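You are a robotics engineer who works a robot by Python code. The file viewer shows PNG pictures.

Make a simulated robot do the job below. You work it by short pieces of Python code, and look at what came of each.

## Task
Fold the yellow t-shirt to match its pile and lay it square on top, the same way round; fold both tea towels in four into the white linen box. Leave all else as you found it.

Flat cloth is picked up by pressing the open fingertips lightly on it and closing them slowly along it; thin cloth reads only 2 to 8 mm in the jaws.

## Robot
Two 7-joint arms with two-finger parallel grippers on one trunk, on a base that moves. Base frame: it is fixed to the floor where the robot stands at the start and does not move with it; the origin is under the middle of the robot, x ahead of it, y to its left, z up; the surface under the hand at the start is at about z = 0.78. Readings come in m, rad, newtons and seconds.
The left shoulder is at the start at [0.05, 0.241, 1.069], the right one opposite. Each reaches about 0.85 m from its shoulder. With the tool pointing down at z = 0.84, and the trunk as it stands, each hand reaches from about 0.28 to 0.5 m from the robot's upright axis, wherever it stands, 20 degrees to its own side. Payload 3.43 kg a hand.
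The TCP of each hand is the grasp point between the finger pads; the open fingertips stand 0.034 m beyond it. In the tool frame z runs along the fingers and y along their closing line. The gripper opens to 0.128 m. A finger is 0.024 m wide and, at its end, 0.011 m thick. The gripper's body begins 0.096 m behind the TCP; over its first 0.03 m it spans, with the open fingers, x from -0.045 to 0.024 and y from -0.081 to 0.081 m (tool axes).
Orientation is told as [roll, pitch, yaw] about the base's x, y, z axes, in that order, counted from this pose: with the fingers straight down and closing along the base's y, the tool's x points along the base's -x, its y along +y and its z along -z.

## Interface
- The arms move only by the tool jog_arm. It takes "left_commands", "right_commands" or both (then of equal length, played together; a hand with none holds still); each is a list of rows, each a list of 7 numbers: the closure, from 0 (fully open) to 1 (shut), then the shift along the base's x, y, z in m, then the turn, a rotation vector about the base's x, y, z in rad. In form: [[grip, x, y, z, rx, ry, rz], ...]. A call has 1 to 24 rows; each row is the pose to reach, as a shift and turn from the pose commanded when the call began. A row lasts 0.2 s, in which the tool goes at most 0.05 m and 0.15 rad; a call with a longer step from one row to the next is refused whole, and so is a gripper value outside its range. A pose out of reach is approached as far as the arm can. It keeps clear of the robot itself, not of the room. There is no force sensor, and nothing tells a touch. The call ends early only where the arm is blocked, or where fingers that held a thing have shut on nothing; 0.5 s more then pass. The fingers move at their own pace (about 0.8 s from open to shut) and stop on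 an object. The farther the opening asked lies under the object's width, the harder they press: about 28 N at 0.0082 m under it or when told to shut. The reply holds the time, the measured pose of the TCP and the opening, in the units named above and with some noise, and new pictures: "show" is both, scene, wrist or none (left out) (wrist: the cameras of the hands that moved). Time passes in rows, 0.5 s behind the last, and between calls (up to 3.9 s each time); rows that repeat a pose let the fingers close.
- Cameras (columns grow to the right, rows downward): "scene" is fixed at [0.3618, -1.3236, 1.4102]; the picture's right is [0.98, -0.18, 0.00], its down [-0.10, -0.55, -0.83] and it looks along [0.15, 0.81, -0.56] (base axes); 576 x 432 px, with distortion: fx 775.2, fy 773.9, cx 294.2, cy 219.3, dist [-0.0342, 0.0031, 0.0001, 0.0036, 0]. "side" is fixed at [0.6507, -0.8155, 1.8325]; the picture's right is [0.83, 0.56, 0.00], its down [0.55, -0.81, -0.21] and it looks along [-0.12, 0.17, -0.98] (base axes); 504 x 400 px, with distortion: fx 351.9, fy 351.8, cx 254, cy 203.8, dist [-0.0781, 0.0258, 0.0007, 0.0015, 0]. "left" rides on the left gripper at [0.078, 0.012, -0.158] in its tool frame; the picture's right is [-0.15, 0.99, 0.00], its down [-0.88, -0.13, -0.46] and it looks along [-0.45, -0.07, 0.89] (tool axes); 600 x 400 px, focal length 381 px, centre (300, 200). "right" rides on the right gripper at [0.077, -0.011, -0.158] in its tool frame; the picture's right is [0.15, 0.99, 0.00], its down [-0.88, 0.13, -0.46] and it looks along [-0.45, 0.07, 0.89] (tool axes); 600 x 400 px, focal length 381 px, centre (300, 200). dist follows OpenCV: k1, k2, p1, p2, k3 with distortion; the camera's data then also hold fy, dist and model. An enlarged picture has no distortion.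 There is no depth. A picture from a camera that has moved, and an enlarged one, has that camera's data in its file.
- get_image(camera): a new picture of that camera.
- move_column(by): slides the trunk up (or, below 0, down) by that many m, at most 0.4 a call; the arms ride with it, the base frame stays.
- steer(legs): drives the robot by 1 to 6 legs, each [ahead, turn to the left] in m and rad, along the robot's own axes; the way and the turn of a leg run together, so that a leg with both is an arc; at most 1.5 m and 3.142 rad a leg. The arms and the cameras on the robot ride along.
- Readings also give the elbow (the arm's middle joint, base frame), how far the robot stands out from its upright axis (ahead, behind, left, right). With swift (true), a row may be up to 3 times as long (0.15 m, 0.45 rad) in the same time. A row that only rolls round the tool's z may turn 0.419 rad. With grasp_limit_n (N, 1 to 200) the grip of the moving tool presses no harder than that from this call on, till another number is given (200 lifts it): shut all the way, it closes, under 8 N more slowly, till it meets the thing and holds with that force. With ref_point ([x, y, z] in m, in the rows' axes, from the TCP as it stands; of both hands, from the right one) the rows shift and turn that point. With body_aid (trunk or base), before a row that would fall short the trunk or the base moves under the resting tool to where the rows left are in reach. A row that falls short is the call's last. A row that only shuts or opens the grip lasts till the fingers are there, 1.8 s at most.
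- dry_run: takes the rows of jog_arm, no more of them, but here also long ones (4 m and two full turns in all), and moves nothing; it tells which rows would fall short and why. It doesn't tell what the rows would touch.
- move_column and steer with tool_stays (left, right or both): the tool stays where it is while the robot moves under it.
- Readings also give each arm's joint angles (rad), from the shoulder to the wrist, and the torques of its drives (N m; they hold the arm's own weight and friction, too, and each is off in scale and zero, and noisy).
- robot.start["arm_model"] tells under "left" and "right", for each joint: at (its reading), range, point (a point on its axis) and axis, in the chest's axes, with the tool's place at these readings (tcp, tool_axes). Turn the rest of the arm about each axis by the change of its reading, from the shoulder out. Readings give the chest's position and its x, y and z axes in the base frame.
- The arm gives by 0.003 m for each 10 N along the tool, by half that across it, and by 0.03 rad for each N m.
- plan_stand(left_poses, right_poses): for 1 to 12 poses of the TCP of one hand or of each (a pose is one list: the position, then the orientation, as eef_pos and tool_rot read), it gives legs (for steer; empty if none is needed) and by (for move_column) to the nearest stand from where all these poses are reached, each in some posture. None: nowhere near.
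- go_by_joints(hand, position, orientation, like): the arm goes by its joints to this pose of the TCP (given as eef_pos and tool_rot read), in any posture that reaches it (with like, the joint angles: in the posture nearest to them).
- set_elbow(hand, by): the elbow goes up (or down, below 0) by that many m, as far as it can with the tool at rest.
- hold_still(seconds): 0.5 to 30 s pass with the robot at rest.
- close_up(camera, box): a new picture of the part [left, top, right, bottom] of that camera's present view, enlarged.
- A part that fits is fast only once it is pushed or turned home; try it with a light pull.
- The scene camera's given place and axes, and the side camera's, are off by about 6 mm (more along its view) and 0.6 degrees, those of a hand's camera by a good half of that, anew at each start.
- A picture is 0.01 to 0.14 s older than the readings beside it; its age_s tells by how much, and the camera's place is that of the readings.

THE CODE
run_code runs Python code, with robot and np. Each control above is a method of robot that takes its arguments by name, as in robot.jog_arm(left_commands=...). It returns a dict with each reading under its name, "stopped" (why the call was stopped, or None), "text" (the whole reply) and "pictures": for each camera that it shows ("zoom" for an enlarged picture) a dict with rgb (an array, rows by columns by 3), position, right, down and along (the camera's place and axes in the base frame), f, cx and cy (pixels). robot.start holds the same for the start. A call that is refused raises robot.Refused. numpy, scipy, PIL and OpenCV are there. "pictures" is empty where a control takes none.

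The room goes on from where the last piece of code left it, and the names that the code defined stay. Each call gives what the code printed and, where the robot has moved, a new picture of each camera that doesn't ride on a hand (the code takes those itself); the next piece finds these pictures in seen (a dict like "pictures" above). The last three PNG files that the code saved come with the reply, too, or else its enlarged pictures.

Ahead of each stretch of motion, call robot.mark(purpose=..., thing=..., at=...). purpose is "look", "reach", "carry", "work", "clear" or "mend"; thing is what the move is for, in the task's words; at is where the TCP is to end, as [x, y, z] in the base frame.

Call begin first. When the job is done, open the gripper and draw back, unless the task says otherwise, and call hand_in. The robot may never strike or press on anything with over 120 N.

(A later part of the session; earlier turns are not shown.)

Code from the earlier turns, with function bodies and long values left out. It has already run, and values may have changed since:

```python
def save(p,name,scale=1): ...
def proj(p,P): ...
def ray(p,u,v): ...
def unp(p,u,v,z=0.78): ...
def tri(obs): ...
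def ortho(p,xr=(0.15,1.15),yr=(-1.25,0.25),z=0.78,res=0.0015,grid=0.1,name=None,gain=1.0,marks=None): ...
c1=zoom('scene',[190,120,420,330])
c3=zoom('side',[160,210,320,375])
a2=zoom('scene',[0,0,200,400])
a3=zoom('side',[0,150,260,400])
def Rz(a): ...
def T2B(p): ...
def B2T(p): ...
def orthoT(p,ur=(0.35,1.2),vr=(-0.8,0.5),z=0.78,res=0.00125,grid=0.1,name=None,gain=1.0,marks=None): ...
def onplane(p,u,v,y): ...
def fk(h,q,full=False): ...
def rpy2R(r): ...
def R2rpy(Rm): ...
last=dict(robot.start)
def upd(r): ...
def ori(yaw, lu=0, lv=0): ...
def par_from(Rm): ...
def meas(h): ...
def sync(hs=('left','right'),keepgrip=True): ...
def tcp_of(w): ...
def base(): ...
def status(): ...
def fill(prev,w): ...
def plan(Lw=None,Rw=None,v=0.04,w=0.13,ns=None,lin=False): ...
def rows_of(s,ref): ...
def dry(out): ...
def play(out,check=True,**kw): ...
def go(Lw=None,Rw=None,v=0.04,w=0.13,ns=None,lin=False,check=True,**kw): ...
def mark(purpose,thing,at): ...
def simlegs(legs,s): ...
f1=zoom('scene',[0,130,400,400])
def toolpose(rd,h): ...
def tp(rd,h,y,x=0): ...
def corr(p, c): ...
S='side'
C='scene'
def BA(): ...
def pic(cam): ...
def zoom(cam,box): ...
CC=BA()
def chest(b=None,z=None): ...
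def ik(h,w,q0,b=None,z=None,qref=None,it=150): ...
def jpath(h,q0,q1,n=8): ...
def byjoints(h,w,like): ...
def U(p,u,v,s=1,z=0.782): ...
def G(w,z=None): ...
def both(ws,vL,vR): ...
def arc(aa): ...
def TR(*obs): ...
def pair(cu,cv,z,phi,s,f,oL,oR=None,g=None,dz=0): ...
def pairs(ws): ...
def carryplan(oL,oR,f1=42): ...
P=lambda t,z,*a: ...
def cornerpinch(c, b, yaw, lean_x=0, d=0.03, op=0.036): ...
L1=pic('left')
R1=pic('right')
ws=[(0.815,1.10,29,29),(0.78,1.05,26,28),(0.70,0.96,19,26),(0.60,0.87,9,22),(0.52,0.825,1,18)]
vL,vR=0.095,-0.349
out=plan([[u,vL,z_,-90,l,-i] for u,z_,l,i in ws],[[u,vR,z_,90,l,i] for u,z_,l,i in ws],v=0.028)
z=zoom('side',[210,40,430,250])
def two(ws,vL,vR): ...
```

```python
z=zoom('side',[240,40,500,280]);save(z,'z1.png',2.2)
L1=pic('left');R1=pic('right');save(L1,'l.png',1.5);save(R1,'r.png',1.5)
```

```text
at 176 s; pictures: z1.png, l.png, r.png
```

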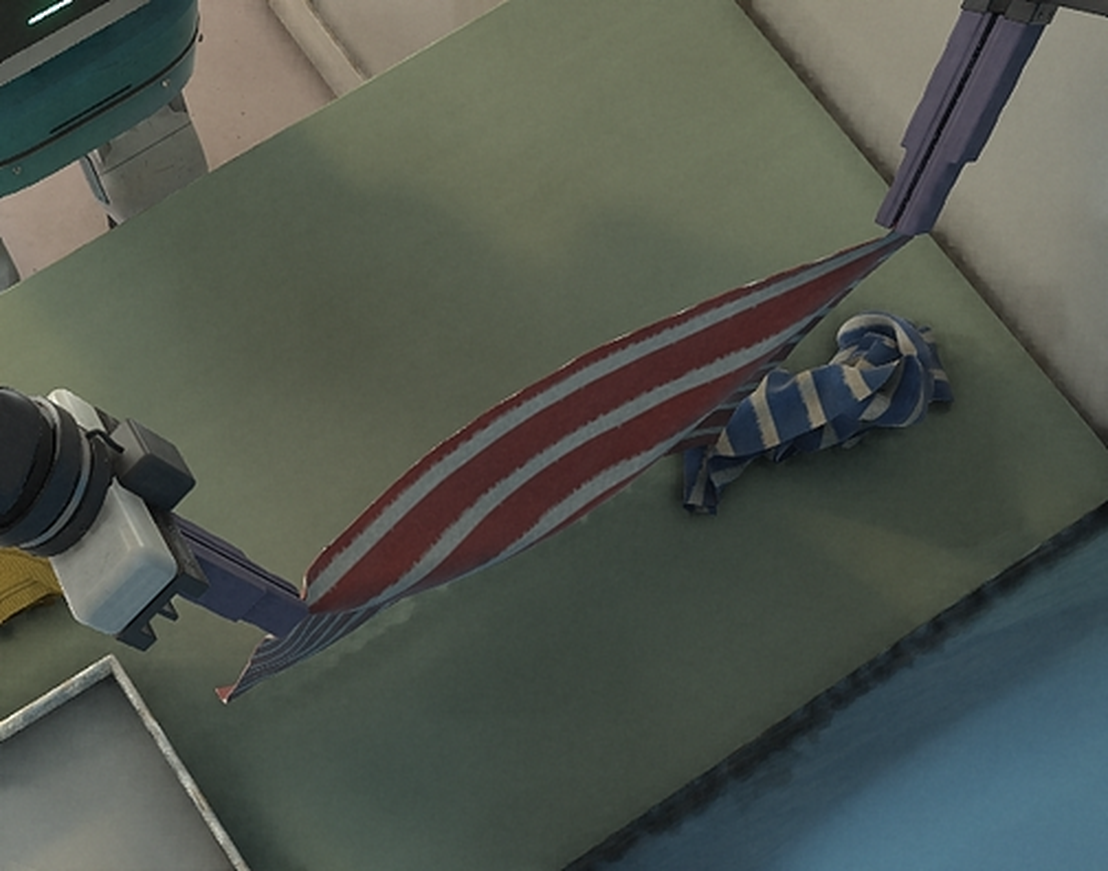

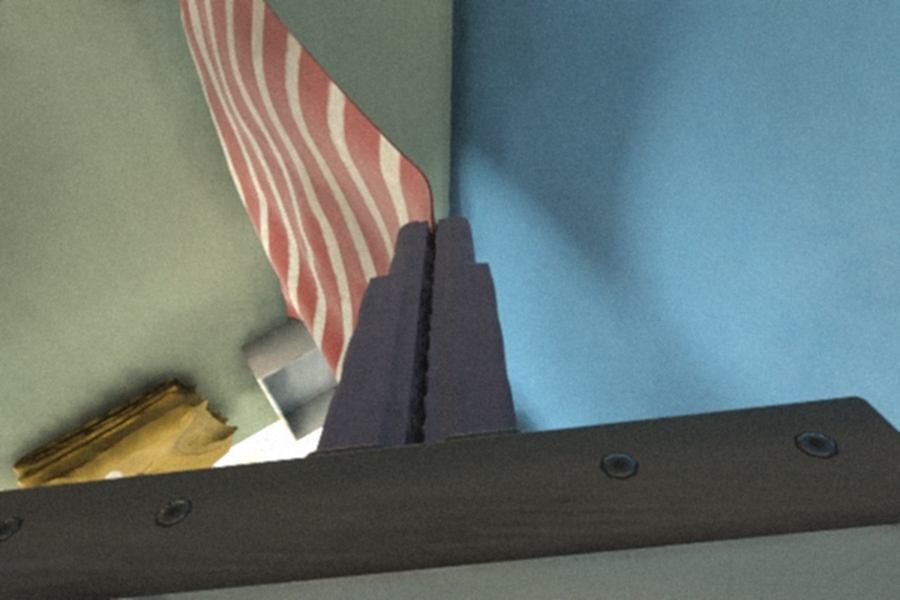

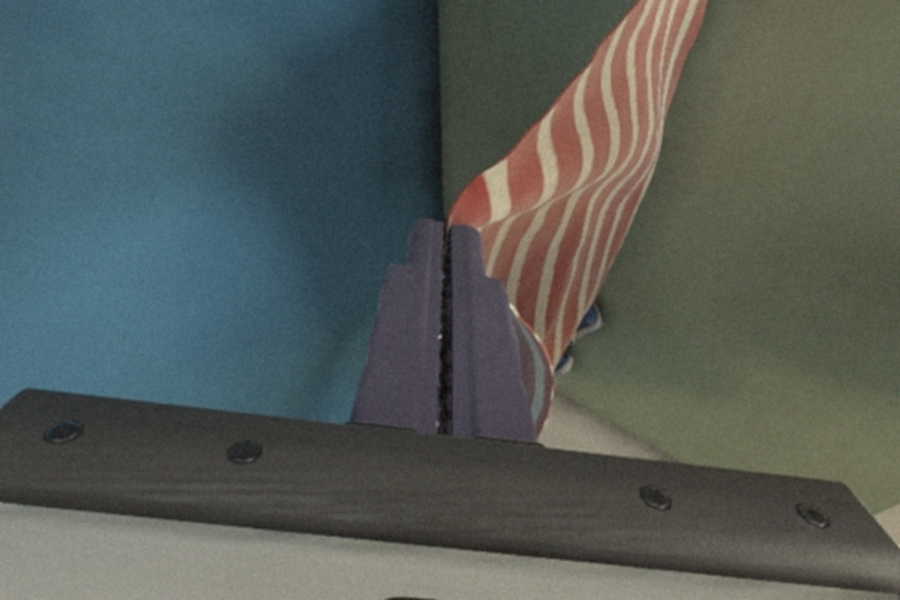

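```python
mark('work','red tea towel',[0.54,-0.349,0.87])
go(*two([(0.822,1.134,31,30),(0.785,1.11,28,29),(0.74,1.075,25,28),(0.67,1.0,18,26),(0.59,0.92,9,23),(0.535,0.868,2,20)],vL,vR),v=[0.016,0.024,0.03,0.035,0.035,0.028]);status()
z=zoom('side',[210,40,430,250]);save(z,'z1.png',2.2)
orthoT(z,ur=(0.42,0.92),vr=(-0.45,0.2),z=0.782,res=0.0006,grid=0.05,name='o.png',gain=1.4);
```

```text
t 179.8 base [ 0.224 -0.198  0.682] chest z 1.0687 stopped None
left tip [  0.535    0.0945   0.8683 -89.8135   2.0976 -20.1085   0.0018] err [ 0.     -0.0005  0.0003] elbow [0.28 0.35 1.07] q [1.356, 1.593, -1.157, 2.251, 1.955, -1.478, -0.909]
right tip [ 0.5356 -0.3491  0.8678 90.1477  1.9816 20.0058  0.0018] err [ 0.0006 -0.0001 -0.0002] elbow [ 0.41 -0.72  1.1 ] q [1.763, 1.187, -1.552, 2.417, 1.843, -1.306, -0.326]
at 180 s; pictures: scene, side, z1.png, o.png
```

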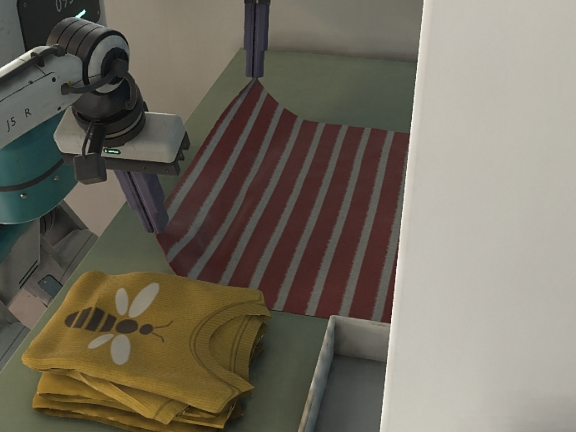

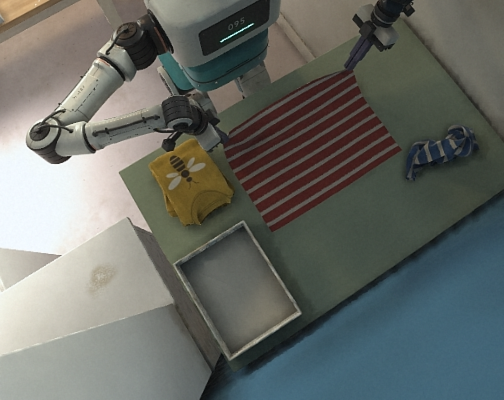

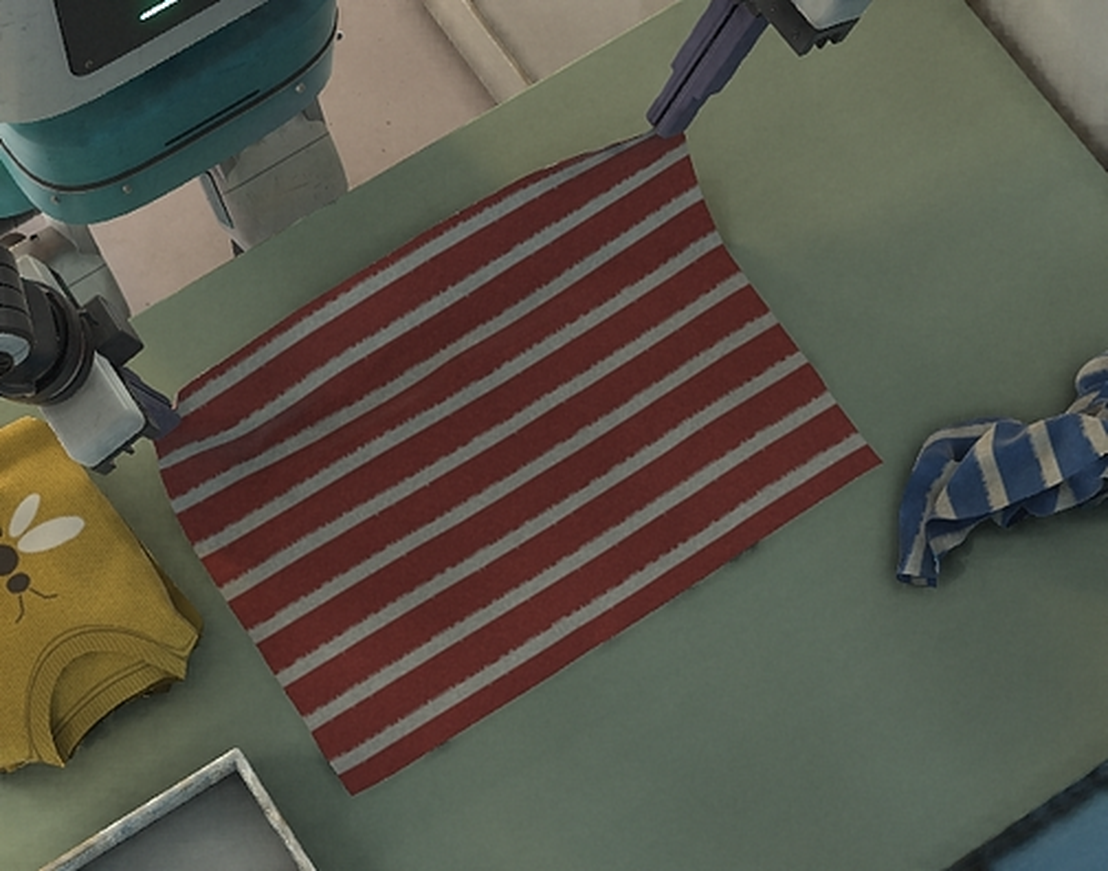

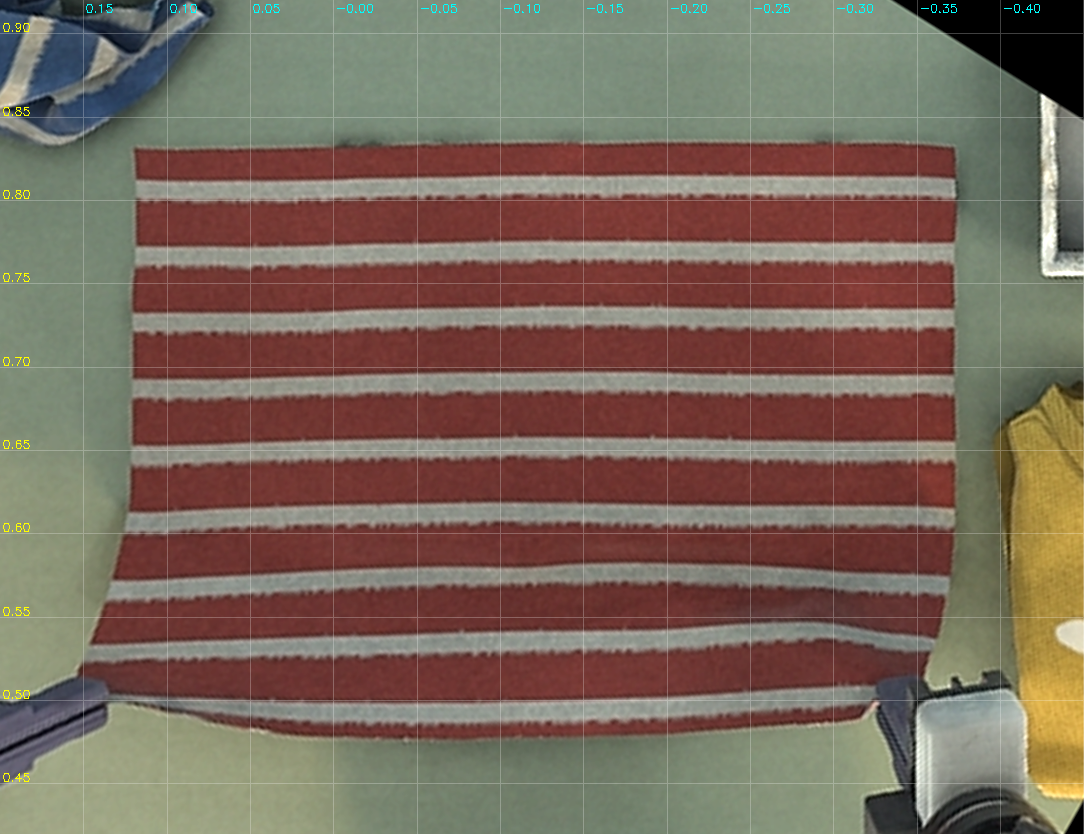

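```python
print(U(z,881,461,2.2,0.781),U(z,353,795,2.2,0.781))
vL,vR=0.0985,-0.3515
out=plan(*two([(0.575,0.905,4,32),(0.655,0.922,5,38),(0.73,0.892,3,39),(0.783,0.842,0,39),(0.803,0.803,-2,38)],vL,vR),v=[0.028,0.03,0.03,0.028,0.018]);print(dry(out));play(out);status()
z=zoom('side',[230,70,430,250]);save(z,'z1.png',2.2)
L1=pic('left');R1=pic('right');save(L1,'l.png',1.5);save(R1,'r.png',1.5)
```

```text
[0.8298 0.1193 0.781 ] [ 0.8317 -0.3711  0.781 ]
every row is in reach
t 183.2 base [ 0.224 -0.198  0.682] chest z 1.0694 stopped None
left tip [  0.8022   0.0982   0.8028 -89.9279  -1.9963 -37.9421   0.0018] err [-0.0008 -0.0003 -0.0002] elbow [0.51 0.23 1.03] q [1.388, 0.707, -1.335, 0.693, 2.053, -1.604, -1.613]
right tip [ 0.8031 -0.3511  0.8033 89.9556 -1.8168 38.1111  0.0018] err [0.0001 0.0004 0.0003] elbow [ 0.53 -0.62  1.04] q [1.457, 0.698, -1.548, 1.101, 2.161, -1.276, -1.276]
at 183 s; pictures: scene, side, z1.png, l.png, r.png
```

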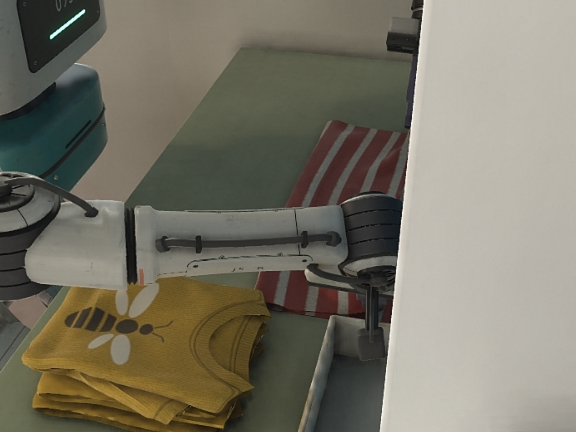

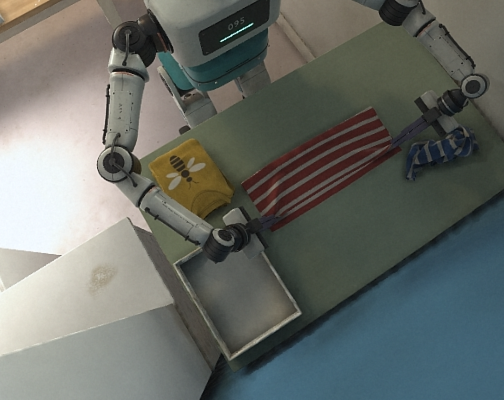

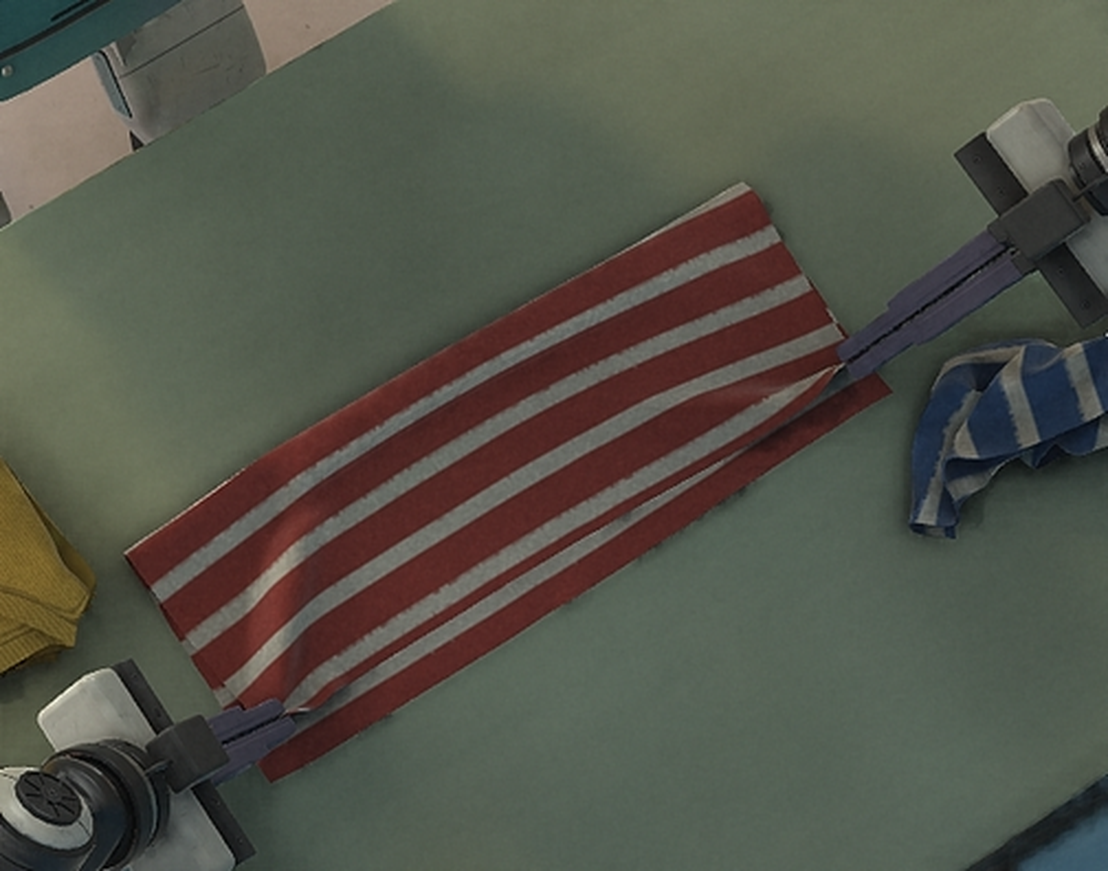

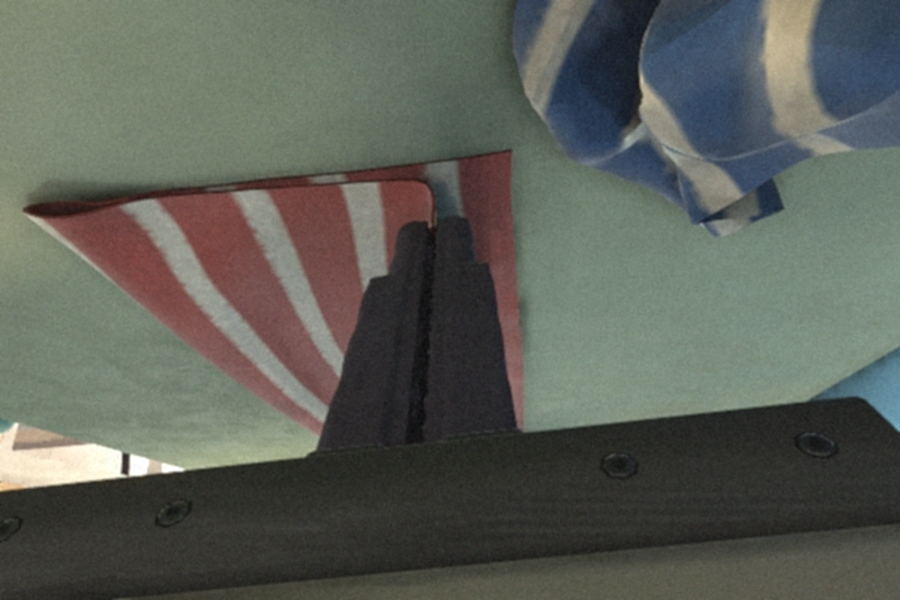

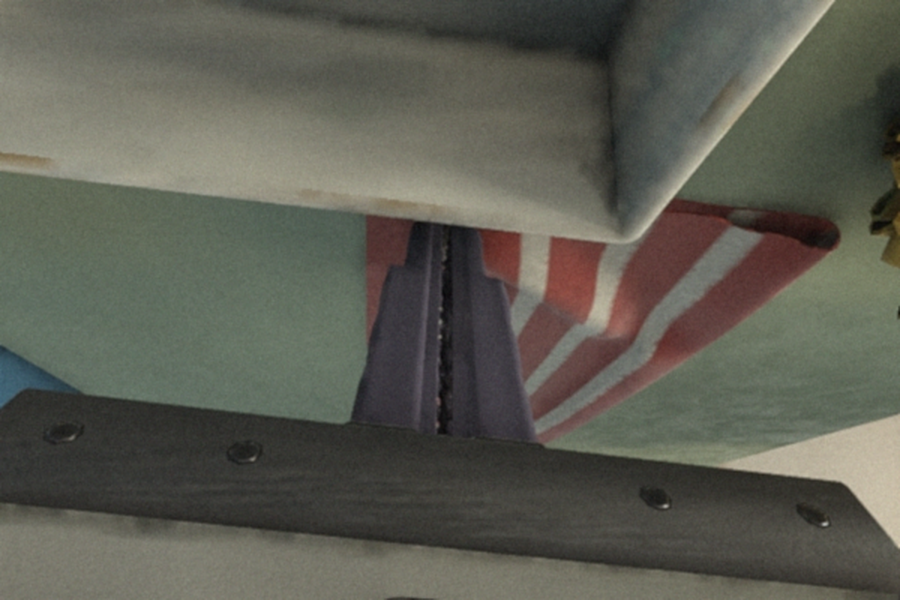

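```python
print(U(z,125,552,2.2,0.785),U(z,744,182,2.2,0.785),U(z,450,345,2.2,0.785),U(z,570,540,2.2,0.79))
Lw=[[0.812,vL,0.795,-90,0,-37],[0.822,vL+0.002,0.795,-90,1,-36,0.02],[0.845,vL+0.006,0.797,-90,7,-33,0.024],[0.845,vL+0.008,0.83,-90,8,-28,0.03],[0.82,0.07,0.90,-100,6,-15,0.04]]
Rw=[[0.812,vR,0.795,90,0,37],[0.822,vR-0.002,0.795,90,1,36,0.02],[0.845,vR-0.006,0.797,90,7,33,0.024],[0.845,vR-0.006,0.83,90,8,28,0.03],[0.78,-0.34,0.90,75,6,15,0.04]]
out=plan(Lw,Rw,v=[0.008,0.008,0.012,0.025,0.04],ns=[2,3,2,0,0]);print(dry(out))
mark('clear','red tea towel',[0.78,-0.34,0.90]);play(out);status()
z=zoom('side',[230,70,430,250]);save(z,'z1.png',2.2)
orthoT(z,ur=(0.55,0.92),vr=(-0.45,0.2),z=0.784,res=0.0006,grid=0.05,name='o.png',gain=1.4);
```

```text
[ 0.6549 -0.3713  0.785 ] [0.6567 0.1235 0.785 ] [ 0.6483 -0.1124  0.785 ] [ 0.8025 -0.1232  0.79  ]
every row is in reach
t 186.9 base [ 0.224 -0.198  0.682] chest z 1.0697 stopped None
left tip [   0.8201    0.07      0.8998 -100.0141    6.132   -15.0426    0.041 ] err [ 0.0001 -0.     -0.0002] elbow [0.51 0.23 1.1 ] q [1.676, 0.717, -1.449, 1.121, 1.759, -1.576, -1.333]
right tip [ 0.7803 -0.3403  0.9    75.1158  5.9658 14.8396  0.0396] err [ 0.0003 -0.0003  0.    ] elbow [ 0.53 -0.61  1.14] q [1.862, 0.653, -1.731, 1.447, 1.906, -1.36, -0.524]
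at 187 s; pictures: scene, side, z1.png, o.png
```

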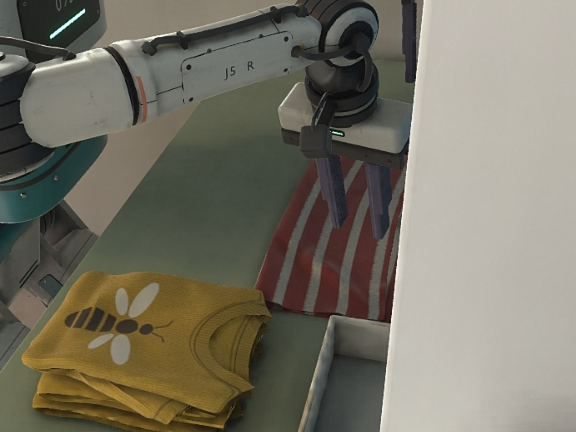

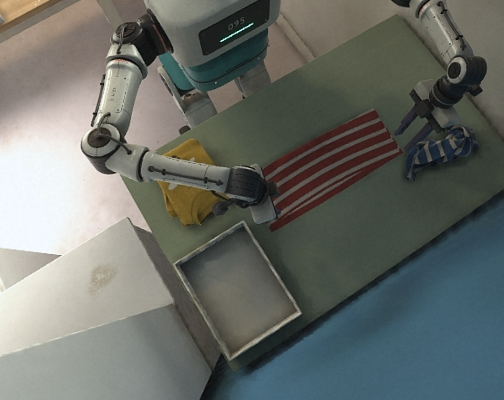

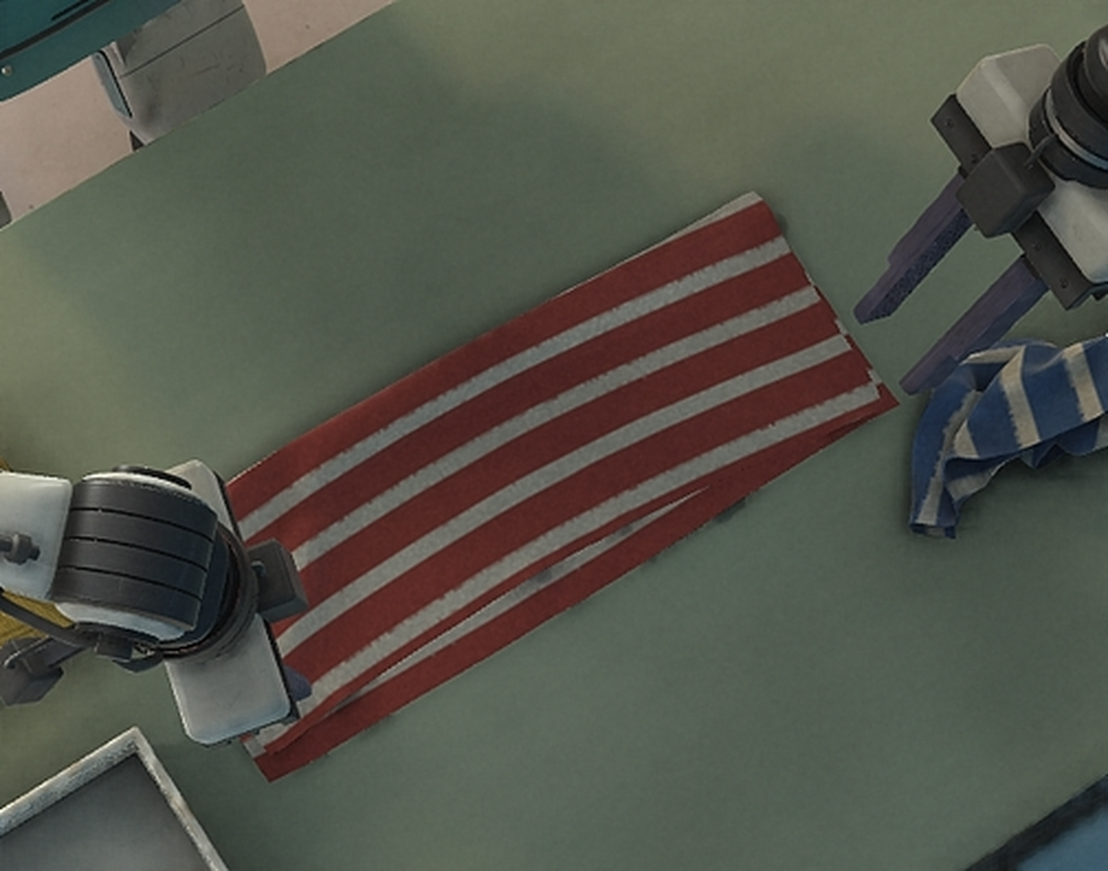

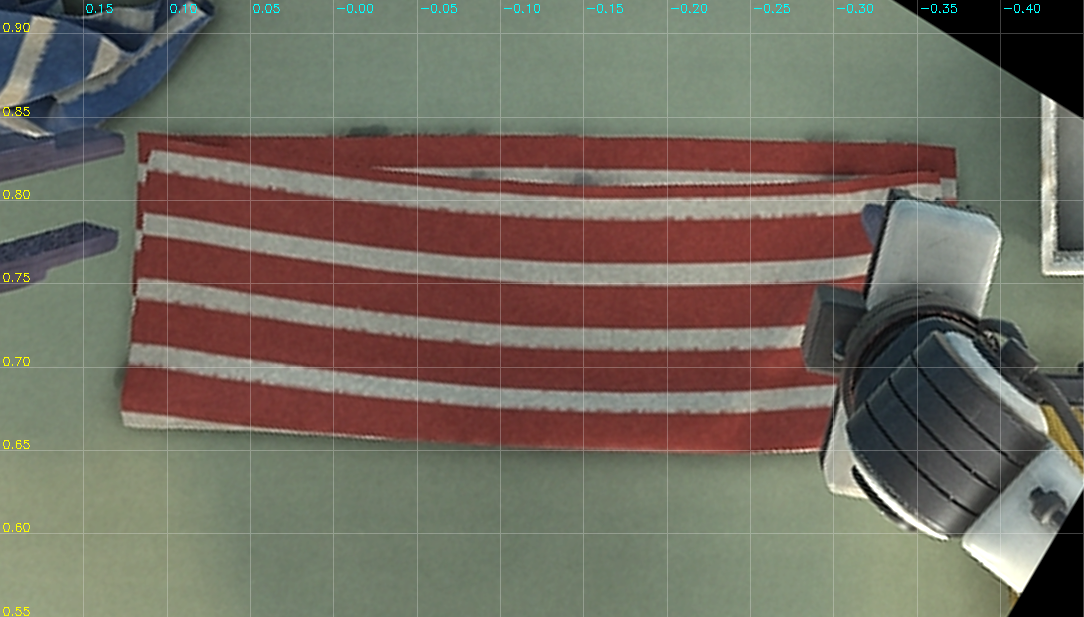

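```python
c3c=corr(c3,CC[S])
print('rim outer',[U(c3c,*a,2,0.8385)[:2] for a in [(522,48),(191,257),(457,718),(800,488)]])
print('floor',[U(c3c,*a,2,0.787)[:2] for a in [(522,72),(222,262),(460,683),(776,477)]])
c1c=corr(c1,CC[C]);f1c=corr(f1,CC[C])
print('floor corner',TR((c3c,522,72,2),(f1c,962,690,2)),'rim',TR((c3c,522,48,2),(f1c,953,577,2)))
a3c=corr(a3,CC[S]);a2c=corr(a2,CC[C])
def planeN(p,a,b,s): n=np.cross(ray(p,a[0]/s,a[1]/s),ray(p,b[0]/s,b[1]/s));return n/np.linalg.norm(n)
n1=planeN(a3c,(583,474),(0,659),2);n2=planeN(a2c,(925,0),(838,870),2)
for zq in(0.9,1.0,1.15):
    X=np.linalg.solve(np.array([n1,n2,[0,0,1]]),[n1@a3c['position'],n2@a2c['position'],zq]);print(B2T(X).round(3))
print([U(a3c,583,474,2,zq) for zq in(0.82,0.85,0.88,0.91)])
zb=zoom('side',[160,210,320,375]);save(zb,'z1.png',2)
```

```text
rim outer [array([ 0.7643, -0.4291]), array([ 0.7669, -0.661 ]), array([ 1.0683, -0.6593]), array([ 1.0673, -0.428 ])]
floor [array([ 0.7695, -0.4343]), array([ 0.7719, -0.6553]), array([ 1.0605, -0.6569]), array([ 1.062 , -0.4338])]
floor corner (array([ 0.7694, -0.4341,  0.7846]), np.float64(0.3)) rim (array([ 0.7637, -0.429 ,  0.8378]), np.float64(0.6))
[ 0.848 -0.761  0.9  ]
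[ 0.848 -0.761  1.   ]
[ 0.847 -0.762  1.15 ]
[array([ 0.8586, -0.7198,  0.82  ]), array([ 0.8604, -0.7128,  0.85  ]), array([ 0.8622, -0.7059,  0.88  ]), array([ 0.8639, -0.6989,  0.91  ])]
at 187 s; pictures: z1.png
```

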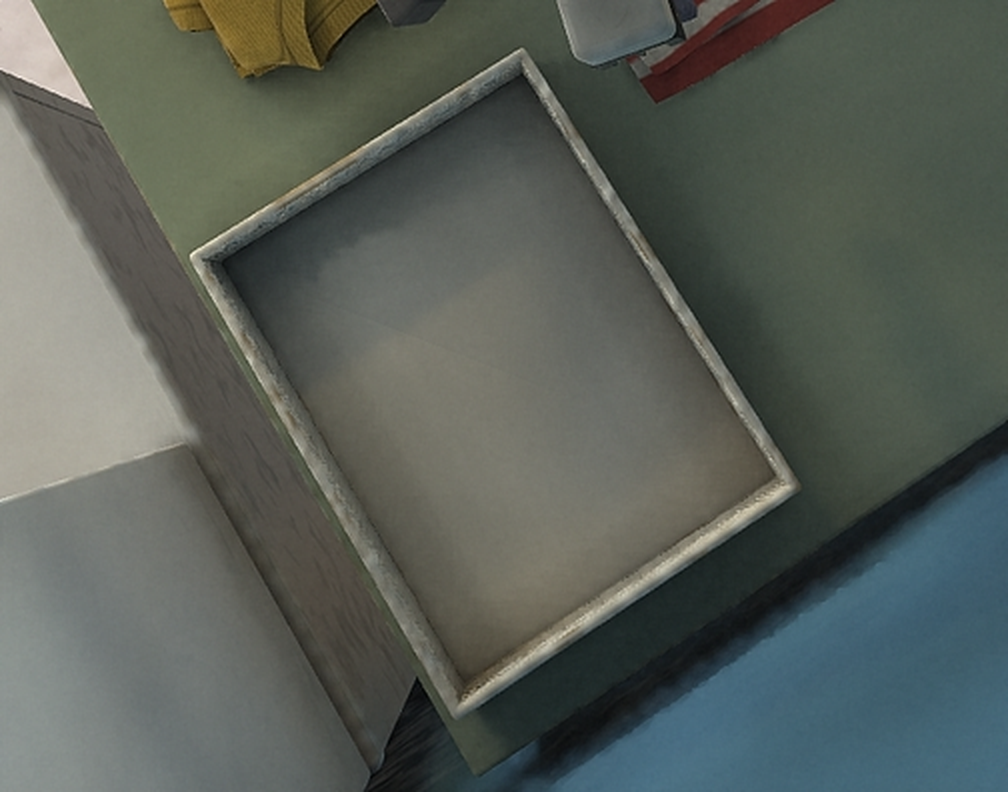

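```python
def follow(out,b=None,q0=None,step=3,pr=True):
    res={}
    for h in out:
        q=np.array(q0[h] if q0 else last[h+'_joint angles'])
        for i,w in enumerate(out[h]):
            q,e,Pj=ik(h,w,q,b=b)
            if pr and(i%step==0 or i==len(out[h])-1):
                p,Rm=tcp_of(w);cam=B2T(p+Rm@np.array([0.10,0,-0.165]))
                print(h,w[:6].round(2),q.round(2),round(e,3),'el',Pj[3].round(2),'cam',cam.round(2))
        res[h]=q
    return res
s_=0.0625
pick=[(0.7375,-0.1255,0.83,180,s_,0,18,-9,0.05),(0.7375,-0.1255,0.785,180,s_,0,18,-9)]
lift=[(0.73,-0.13,0.88,178,s_,0,20,-11),(0.71,-0.165,1.0,160,s_,10,24,-13),(0.71,-0.24,1.09,130,s_,28,22,-11),(0.73,-0.30,1.11,108.7,s_,42,20,-10)]
Lw,Rw=pairs(pick+lift)
out=plan([[0.70,-0.04,0.89,-30,14,-4,0.05]]+Lw,[[0.80,-0.21,0.89,150,8,4,0.05]]+Rw);print(dry(out));qq=follow(out,step=6)
def boxpath(zf=0.785,v0=-0.545,s=s_):
    return [(1.035,v0,zf+0.295,90,s,68,24,-10),(1.035,v0,zf+0.255,90,s,68,24,-10),(1.02,v0,zf+0.227,90,s,65,24,-10),(0.985,v0,zf+0.20,90,s,57,23,-10),(0.94,v0,zf+0.16,90,s,46,22,-9),(0.88,v0,zf+0.10,90,s,30,21,-9),(0.84,v0,zf+0.05,90,s,17,21,-9),(0.822,v0,zf+0.015,90,s,9,21,-9)]
Lw,Rw=pairs(boxpath())
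follow({'left':np.array([fill(np.zeros(7),w) for w in Lw]),'right':np.array([fill(np.zeros(7),w) for w in Rw])},b=(0.224,-0.198,-18),q0=qq,step=1);
```

```text
every row is in reach
left [   0.82    0.07    0.9  -100.      6.    -15.  ] [ 1.68  0.72 -1.45  1.12  1.76 -1.58 -1.33] 0.0 el [0.51 0.23 1.1 ] cam [0.82 0.22 1.07]
left [  0.74   0.02   0.9  -61.2   10.24  -8.65] [ 1.73  0.86 -1.5   1.69  1.67 -1.51 -0.24] 0.0 el [0.48 0.27 1.11] cam [0.66 0.14 1.07]
left [  0.69  -0.06   0.89 -22.94  14.91  -3.02] [ 1.77  0.72 -1.56  1.97  1.54 -1.51  0.84] 0.0 el [0.51 0.23 1.12] cam [ 0.55 -0.01  1.05]
left [ 0.68 -0.13  0.78  0.   18.   -0.  ] [ 1.62  0.48 -1.71  2.    1.24 -1.43  1.55] 0.0 el [0.55 0.17 1.08] cam [ 0.52 -0.13  0.94]
left [  0.65  -0.14   0.97 -14.52  24.26   0.89] [ 1.97  0.43 -1.45  2.01  1.59 -1.69  1.31] 0.0 el [0.54 0.16 1.18] cam [ 0.48 -0.12  1.12]
left [  0.67  -0.19   1.09 -50.    35.59   1.15] [ 2.16  0.23 -1.36  1.78  1.59 -1.78  0.65] 0.0 el [0.52 0.1  1.24] cam [ 0.5  -0.12  1.22]
left [  0.71  -0.24   1.11 -71.3   46.2   -5.48] [ 2.16  0.17 -1.4   1.75  1.39 -1.64  0.33] 0.0 el [0.52 0.08 1.24] cam [ 0.55 -0.13  1.22]
right [ 0.78 -0.34  0.9  75.    6.   15.  ] [ 1.86  0.65 -1.73  1.45  1.91 -1.36 -0.52] 0.0 el [ 0.53 -0.61  1.14] cam [ 0.74 -0.48  1.06]
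right [  0.8   -0.28   0.9  117.33   7.06   8.65] [ 1.84  0.41 -1.71  1.31  1.82 -1.41 -1.14] 0.0 el [ 0.56 -0.54  1.15] cam [ 0.82 -0.4   1.08]
right [  0.8   -0.19   0.89 157.17   8.23   3.02] [ 1.82  0.09 -1.71  1.08  1.75 -1.46 -1.75] 0.0 el [ 0.58 -0.45  1.14] cam [ 0.86 -0.24  1.09]
right [  0.8   -0.13   0.78 180.     9.    -0.  ] [ 1.64 -0.17 -1.8   0.83  1.65 -1.36 -2.12] 0.0 el [ 0.58 -0.36  1.09] cam [ 0.87 -0.13  1.  ]
right [  0.77  -0.17   0.97 165.48  14.18   3.5 ] [ 1.98  0.09 -1.64  1.19  1.76 -1.53 -1.77] 0.0 el [ 0.56 -0.45  1.19] cam [ 0.82 -0.21  1.19]
right [  0.75  -0.29   1.09 130.    28.52   9.57] [ 2.2   0.57 -1.56  1.66  1.75 -1.5  -1.12] 0.0 el [ 0.5  -0.59  1.23] cam [ 0.72 -0.4   1.28]
right [  0.75  -0.36   1.11 108.7   42.99   3.99] [ 2.29  0.79 -1.61  1.94  1.55 -1.47 -0.71] 0.0 el [ 0.46 -0.64  1.22] cam [ 0.64 -0.47  1.27]
left [  1.03  -0.48   1.08 -90.    68.   -24.  ] [ 1.74 -0.37 -1.77  0.07  1.08 -0.63 -0.43] 0.004 el [ 0.57 -0.19  1.11] cam [ 0.88 -0.33  1.11]
left [  1.03  -0.48   1.04 -90.    68.   -24.  ] [ 1.67 -0.37 -1.79  0.06  1.02 -0.58 -0.37] 0.021 el [ 0.57 -0.2   1.09] cam [ 0.88 -0.33  1.07]
left [  1.02  -0.48   1.01 -90.    65.   -24.  ] [ 1.96 -0.29  0.9   0.06  2.83 -1.98 -2.54] 1.068 el [ 0.58 -0.14  1.19] cam [ 0.87 -0.33  1.05]
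left [  0.98  -0.48   0.99 -90.    57.   -23.  ] [ 1.29 -0.37 -0.32  0.69 -0.25 -1.02 -0.68] 0.002 el [ 0.58 -0.18  1.01] cam [ 0.84 -0.32  1.05]
left [  0.94  -0.48   0.94 -90.    46.   -22.  ] [ 1.24 -0.37 -0.34  0.81 -0.12 -1.23 -0.72] 0.0 el [ 0.57 -0.18  0.99] cam [ 0.81 -0.32  1.04]
left [  0.88  -0.48   0.88 -90.    30.   -21.  ] [ 1.19 -0.37 -0.34  0.85  0.05 -1.43 -0.72] 0.0 el [ 0.57 -0.18  0.98] cam [ 0.79 -0.32  1.01]
left [  0.84  -0.48   0.84 -90.    17.   -21.  ] [ 1.17 -0.37 -0.3   0.78  0.18 -1.5  -0.74] 0.0 el [ 0.57 -0.18  0.98] cam [ 0.79 -0.32  0.98]
left [  0.82  -0.48   0.8  -90.     9.   -21.  ] [ 1.2  -0.37 -0.26  0.63  0.26 -1.48 -0.77] 0.0 el [ 0.57 -0.18  0.98] cam [ 0.79 -0.32  0.95]
right [  1.03  -0.61   1.08  90.    68.   -10.  ] [ 1.74 -0.03 -1.48  0.13  1.51 -0.55 -1.72] 0.001 el [ 0.5  -0.51  1.12] cam [ 0.84 -0.68  1.17]
right [  1.03  -0.61   1.04  90.    68.   -10.  ] [ 1.69  0.08 -1.6   0.37  1.39 -0.49 -1.45] 0.0 el [ 0.49 -0.54  1.11] cam [ 0.84 -0.68  1.13]
right [  1.02  -0.61   1.01  90.    65.   -10.  ] [ 1.69  0.19 -1.69  0.58  1.29 -0.52 -1.25] 0.0 el [ 0.48 -0.57  1.11] cam [ 0.83 -0.68  1.11]
right [  0.98  -0.61   0.99  90.    57.   -10.  ] [ 1.73  0.28 -1.73  0.78  1.28 -0.68 -1.17] 0.0 el [ 0.46 -0.6   1.11] cam [ 0.81 -0.68  1.11]
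right [ 0.94 -0.61  0.94 90.   46.   -9.  ] [ 1.75  0.35 -1.73  0.9   1.36 -0.86 -1.2 ] 0.0 el [ 0.45 -0.62  1.12] cam [ 0.79 -0.68  1.1 ]
right [ 0.88 -0.61  0.88 90.   30.   -9.  ] [ 1.73  0.35 -1.76  0.92  1.47 -1.1  -1.26] 0.0 el [ 0.45 -0.62  1.11] cam [ 0.78 -0.68  1.07]
right [ 0.84 -0.61  0.84 90.   17.   -9.  ] [ 1.68  0.28 -1.78  0.8   1.55 -1.26 -1.35] 0.0 el [ 0.46 -0.6   1.1 ] cam [ 0.78 -0.68  1.04]
right [ 0.82 -0.61  0.8  90.    9.   -9.  ] [ 1.62  0.17 -1.79  0.59  1.6  -1.36 -1.46] 0.0 el [ 0.48 -0.57  1.08] cam [ 0.79 -0.68  1.01]
at 187 s; pictures: scene, side
```

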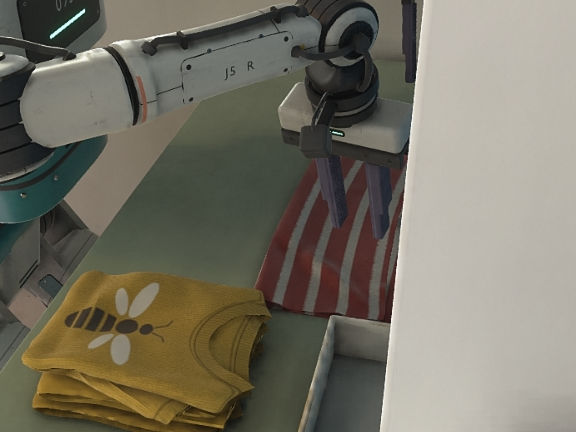

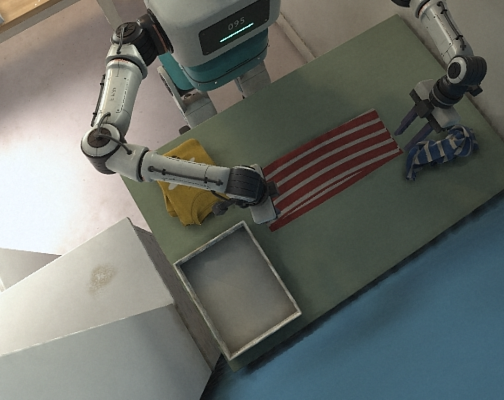

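```python
mark('reach','red tea towel',[0.7375,-0.1255,0.785])
Lw,Rw=pairs([(0.7375,-0.1255,0.81,180,s_,0,18,-9,0.05),(0.7375,-0.1255,0.783,180,s_,0,18,-9,0.05,0.0009)])
go([[0.70,-0.07,0.875,-25,15,-3,0.05]]+Lw,[[0.80,-0.18,0.875,155,8,3,0.05]]+Rw,v=[0.045,0.03,0.006],w=0.145);status()
L1=pic('left');R1=pic('right');save(L1,'l.png',1.5);save(R1,'r.png',1.5)
```

```text
t 191.2 base [ 0.224 -0.198  0.682] chest z 1.0689 stopped None
left tip [ 0.675  -0.1258  0.7856 -0.0059 17.9909 -0.0018  0.05  ] err [ 0.     -0.0003  0.0017] elbow [0.55 0.17 1.08] q [1.616, 0.478, -1.709, 2.002, 1.243, -1.433, 1.546]
right tip [  0.8001  -0.1256   0.7842 179.7883   8.9954  -0.0332   0.0486] err [ 0.0001 -0.0001  0.0021] elbow [ 0.58 -0.36  1.08] q [1.634, -0.171, -1.787, 0.824, 1.635, -1.365, -2.124]
at 191 s; pictures: scene, side, l.png, r.png
```

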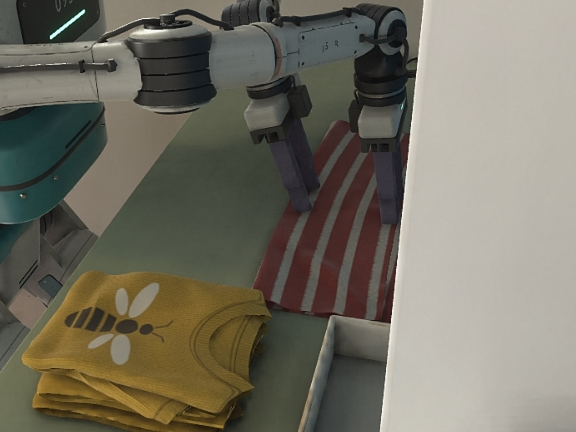

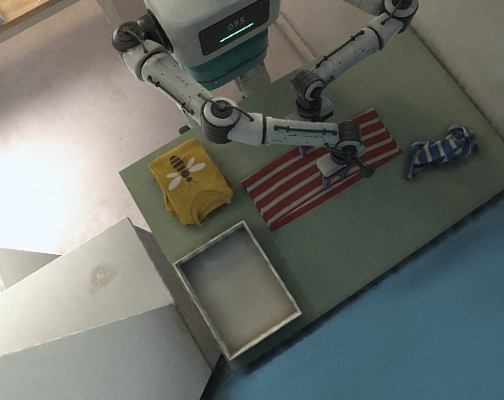

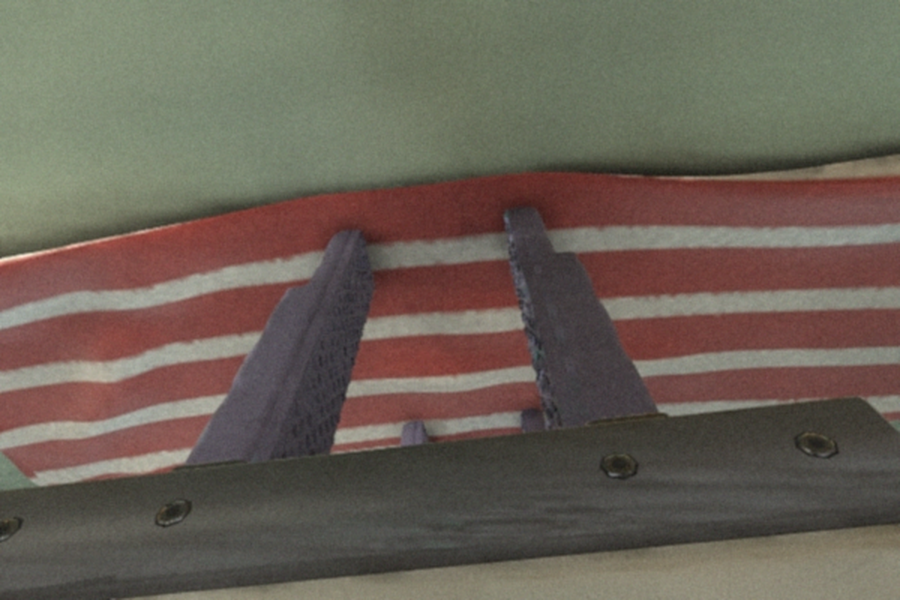

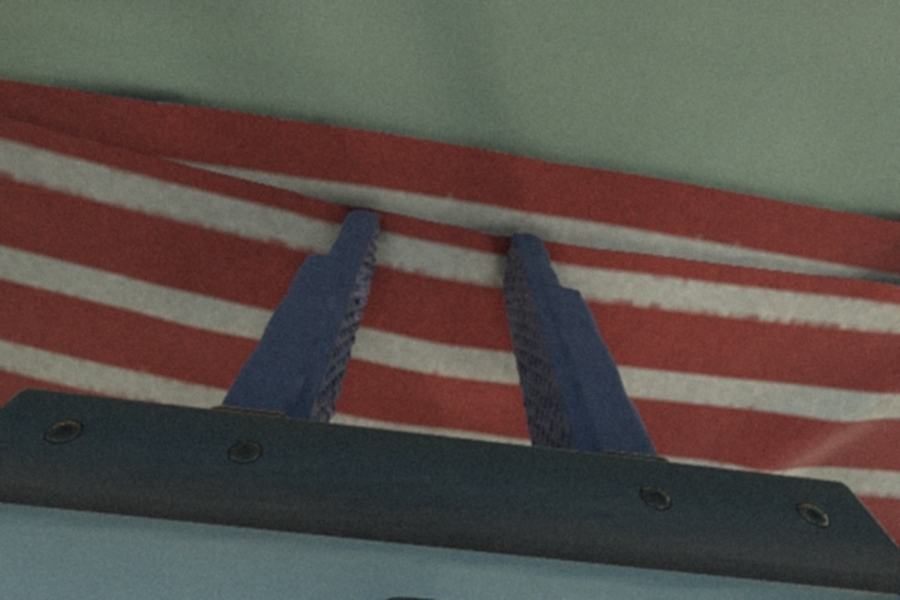

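```python
go([G(0.044,0.7832),G(0),G(0)],[G(0.044,0.7818),G(0),G(0)],ns=[1,7,2],lin=True);status()
zl=zoom('left',[200,60,400,240]);save(zl,'l.png',1.3);zr=zoom('right',[200,60,400,240]);save(zr,'r.png',1.3)
```

```text
t 200.6 base [ 0.224 -0.198  0.682] chest z 1.0687 stopped None
left tip [ 0.6759 -0.1259  0.7862  0.1272 18.2771  0.1512  0.0032] err [ 0.0009 -0.0004  0.003 ] elbow [0.55 0.17 1.08] q [1.616, 0.475, -1.707, 2.002, 1.237, -1.438, 1.552]
right tip [   0.7998   -0.1253    0.7845 -179.95      9.2816    0.4057    0.0072] err [-0.0002  0.0002  0.0027] elbow [ 0.58 -0.37  1.08] q [1.634, -0.161, -1.784, 0.843, 1.632, -1.356, -2.117]
at 201 s; pictures: scene, side, l.png, r.png
```

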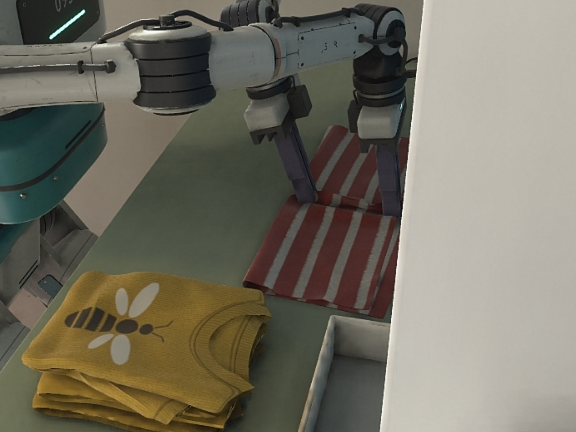

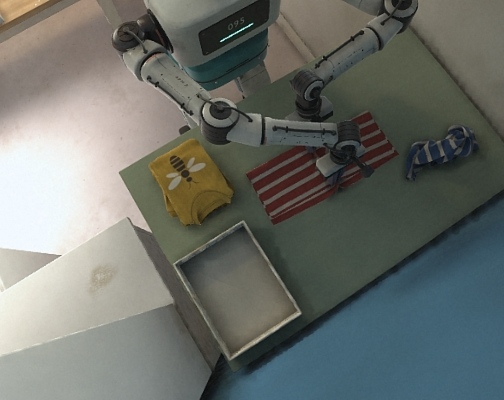

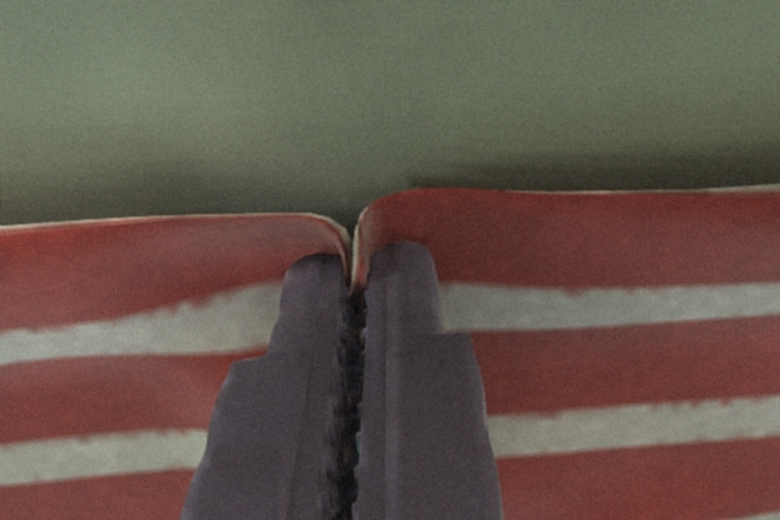

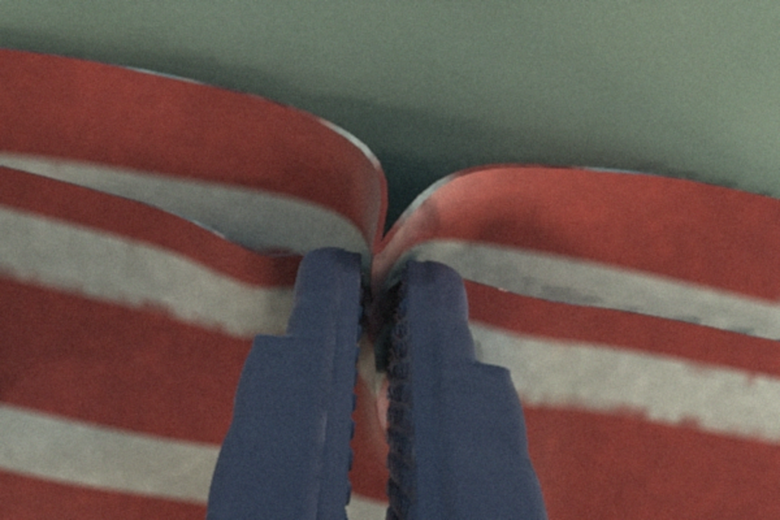

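```python
mark('carry','red tea towel',[0.822,-0.545,0.80])
lift=[(0.733,-0.128,0.88,179,s_,0,20,-11),(0.715,-0.15,1.0,165,s_,7,24,-14),(0.70,-0.22,1.09,135,s_,26,22,-11),(0.71,-0.29,1.13,105,s_,44,20,-10)]
go(*pairs(lift),v=0.033,w=0.12);status()
zz=zoom('scene',[200,0,430,300]);save(zz,'z2.png',1.8)
L1=pic('left');R1=pic('right');save(L1,'l.png',1.5);save(R1,'r.png',1.5)
```

```text
t 204.6 base [ 0.224 -0.198  0.682] chest z 1.0688 stopped None
left tip [  0.6943  -0.2302   1.1303 -74.9127  47.8417  -8.1398   0.0032] err [ 0.0005 -0.0005  0.0003] elbow [0.5  0.1  1.27] q [2.272, 0.248, -1.44, 1.824, 1.466, -1.56, 0.298]
right tip [  0.7265  -0.3506   1.1306 104.8565  45.2222   1.5589   0.0032] err [ 0.0003 -0.0002  0.0006] elbow [ 0.45 -0.63  1.24] q [2.356, 0.747, -1.583, 1.976, 1.567, -1.545, -0.578]
at 206 s; pictures: scene, side, z2.png, l.png, r.png
```

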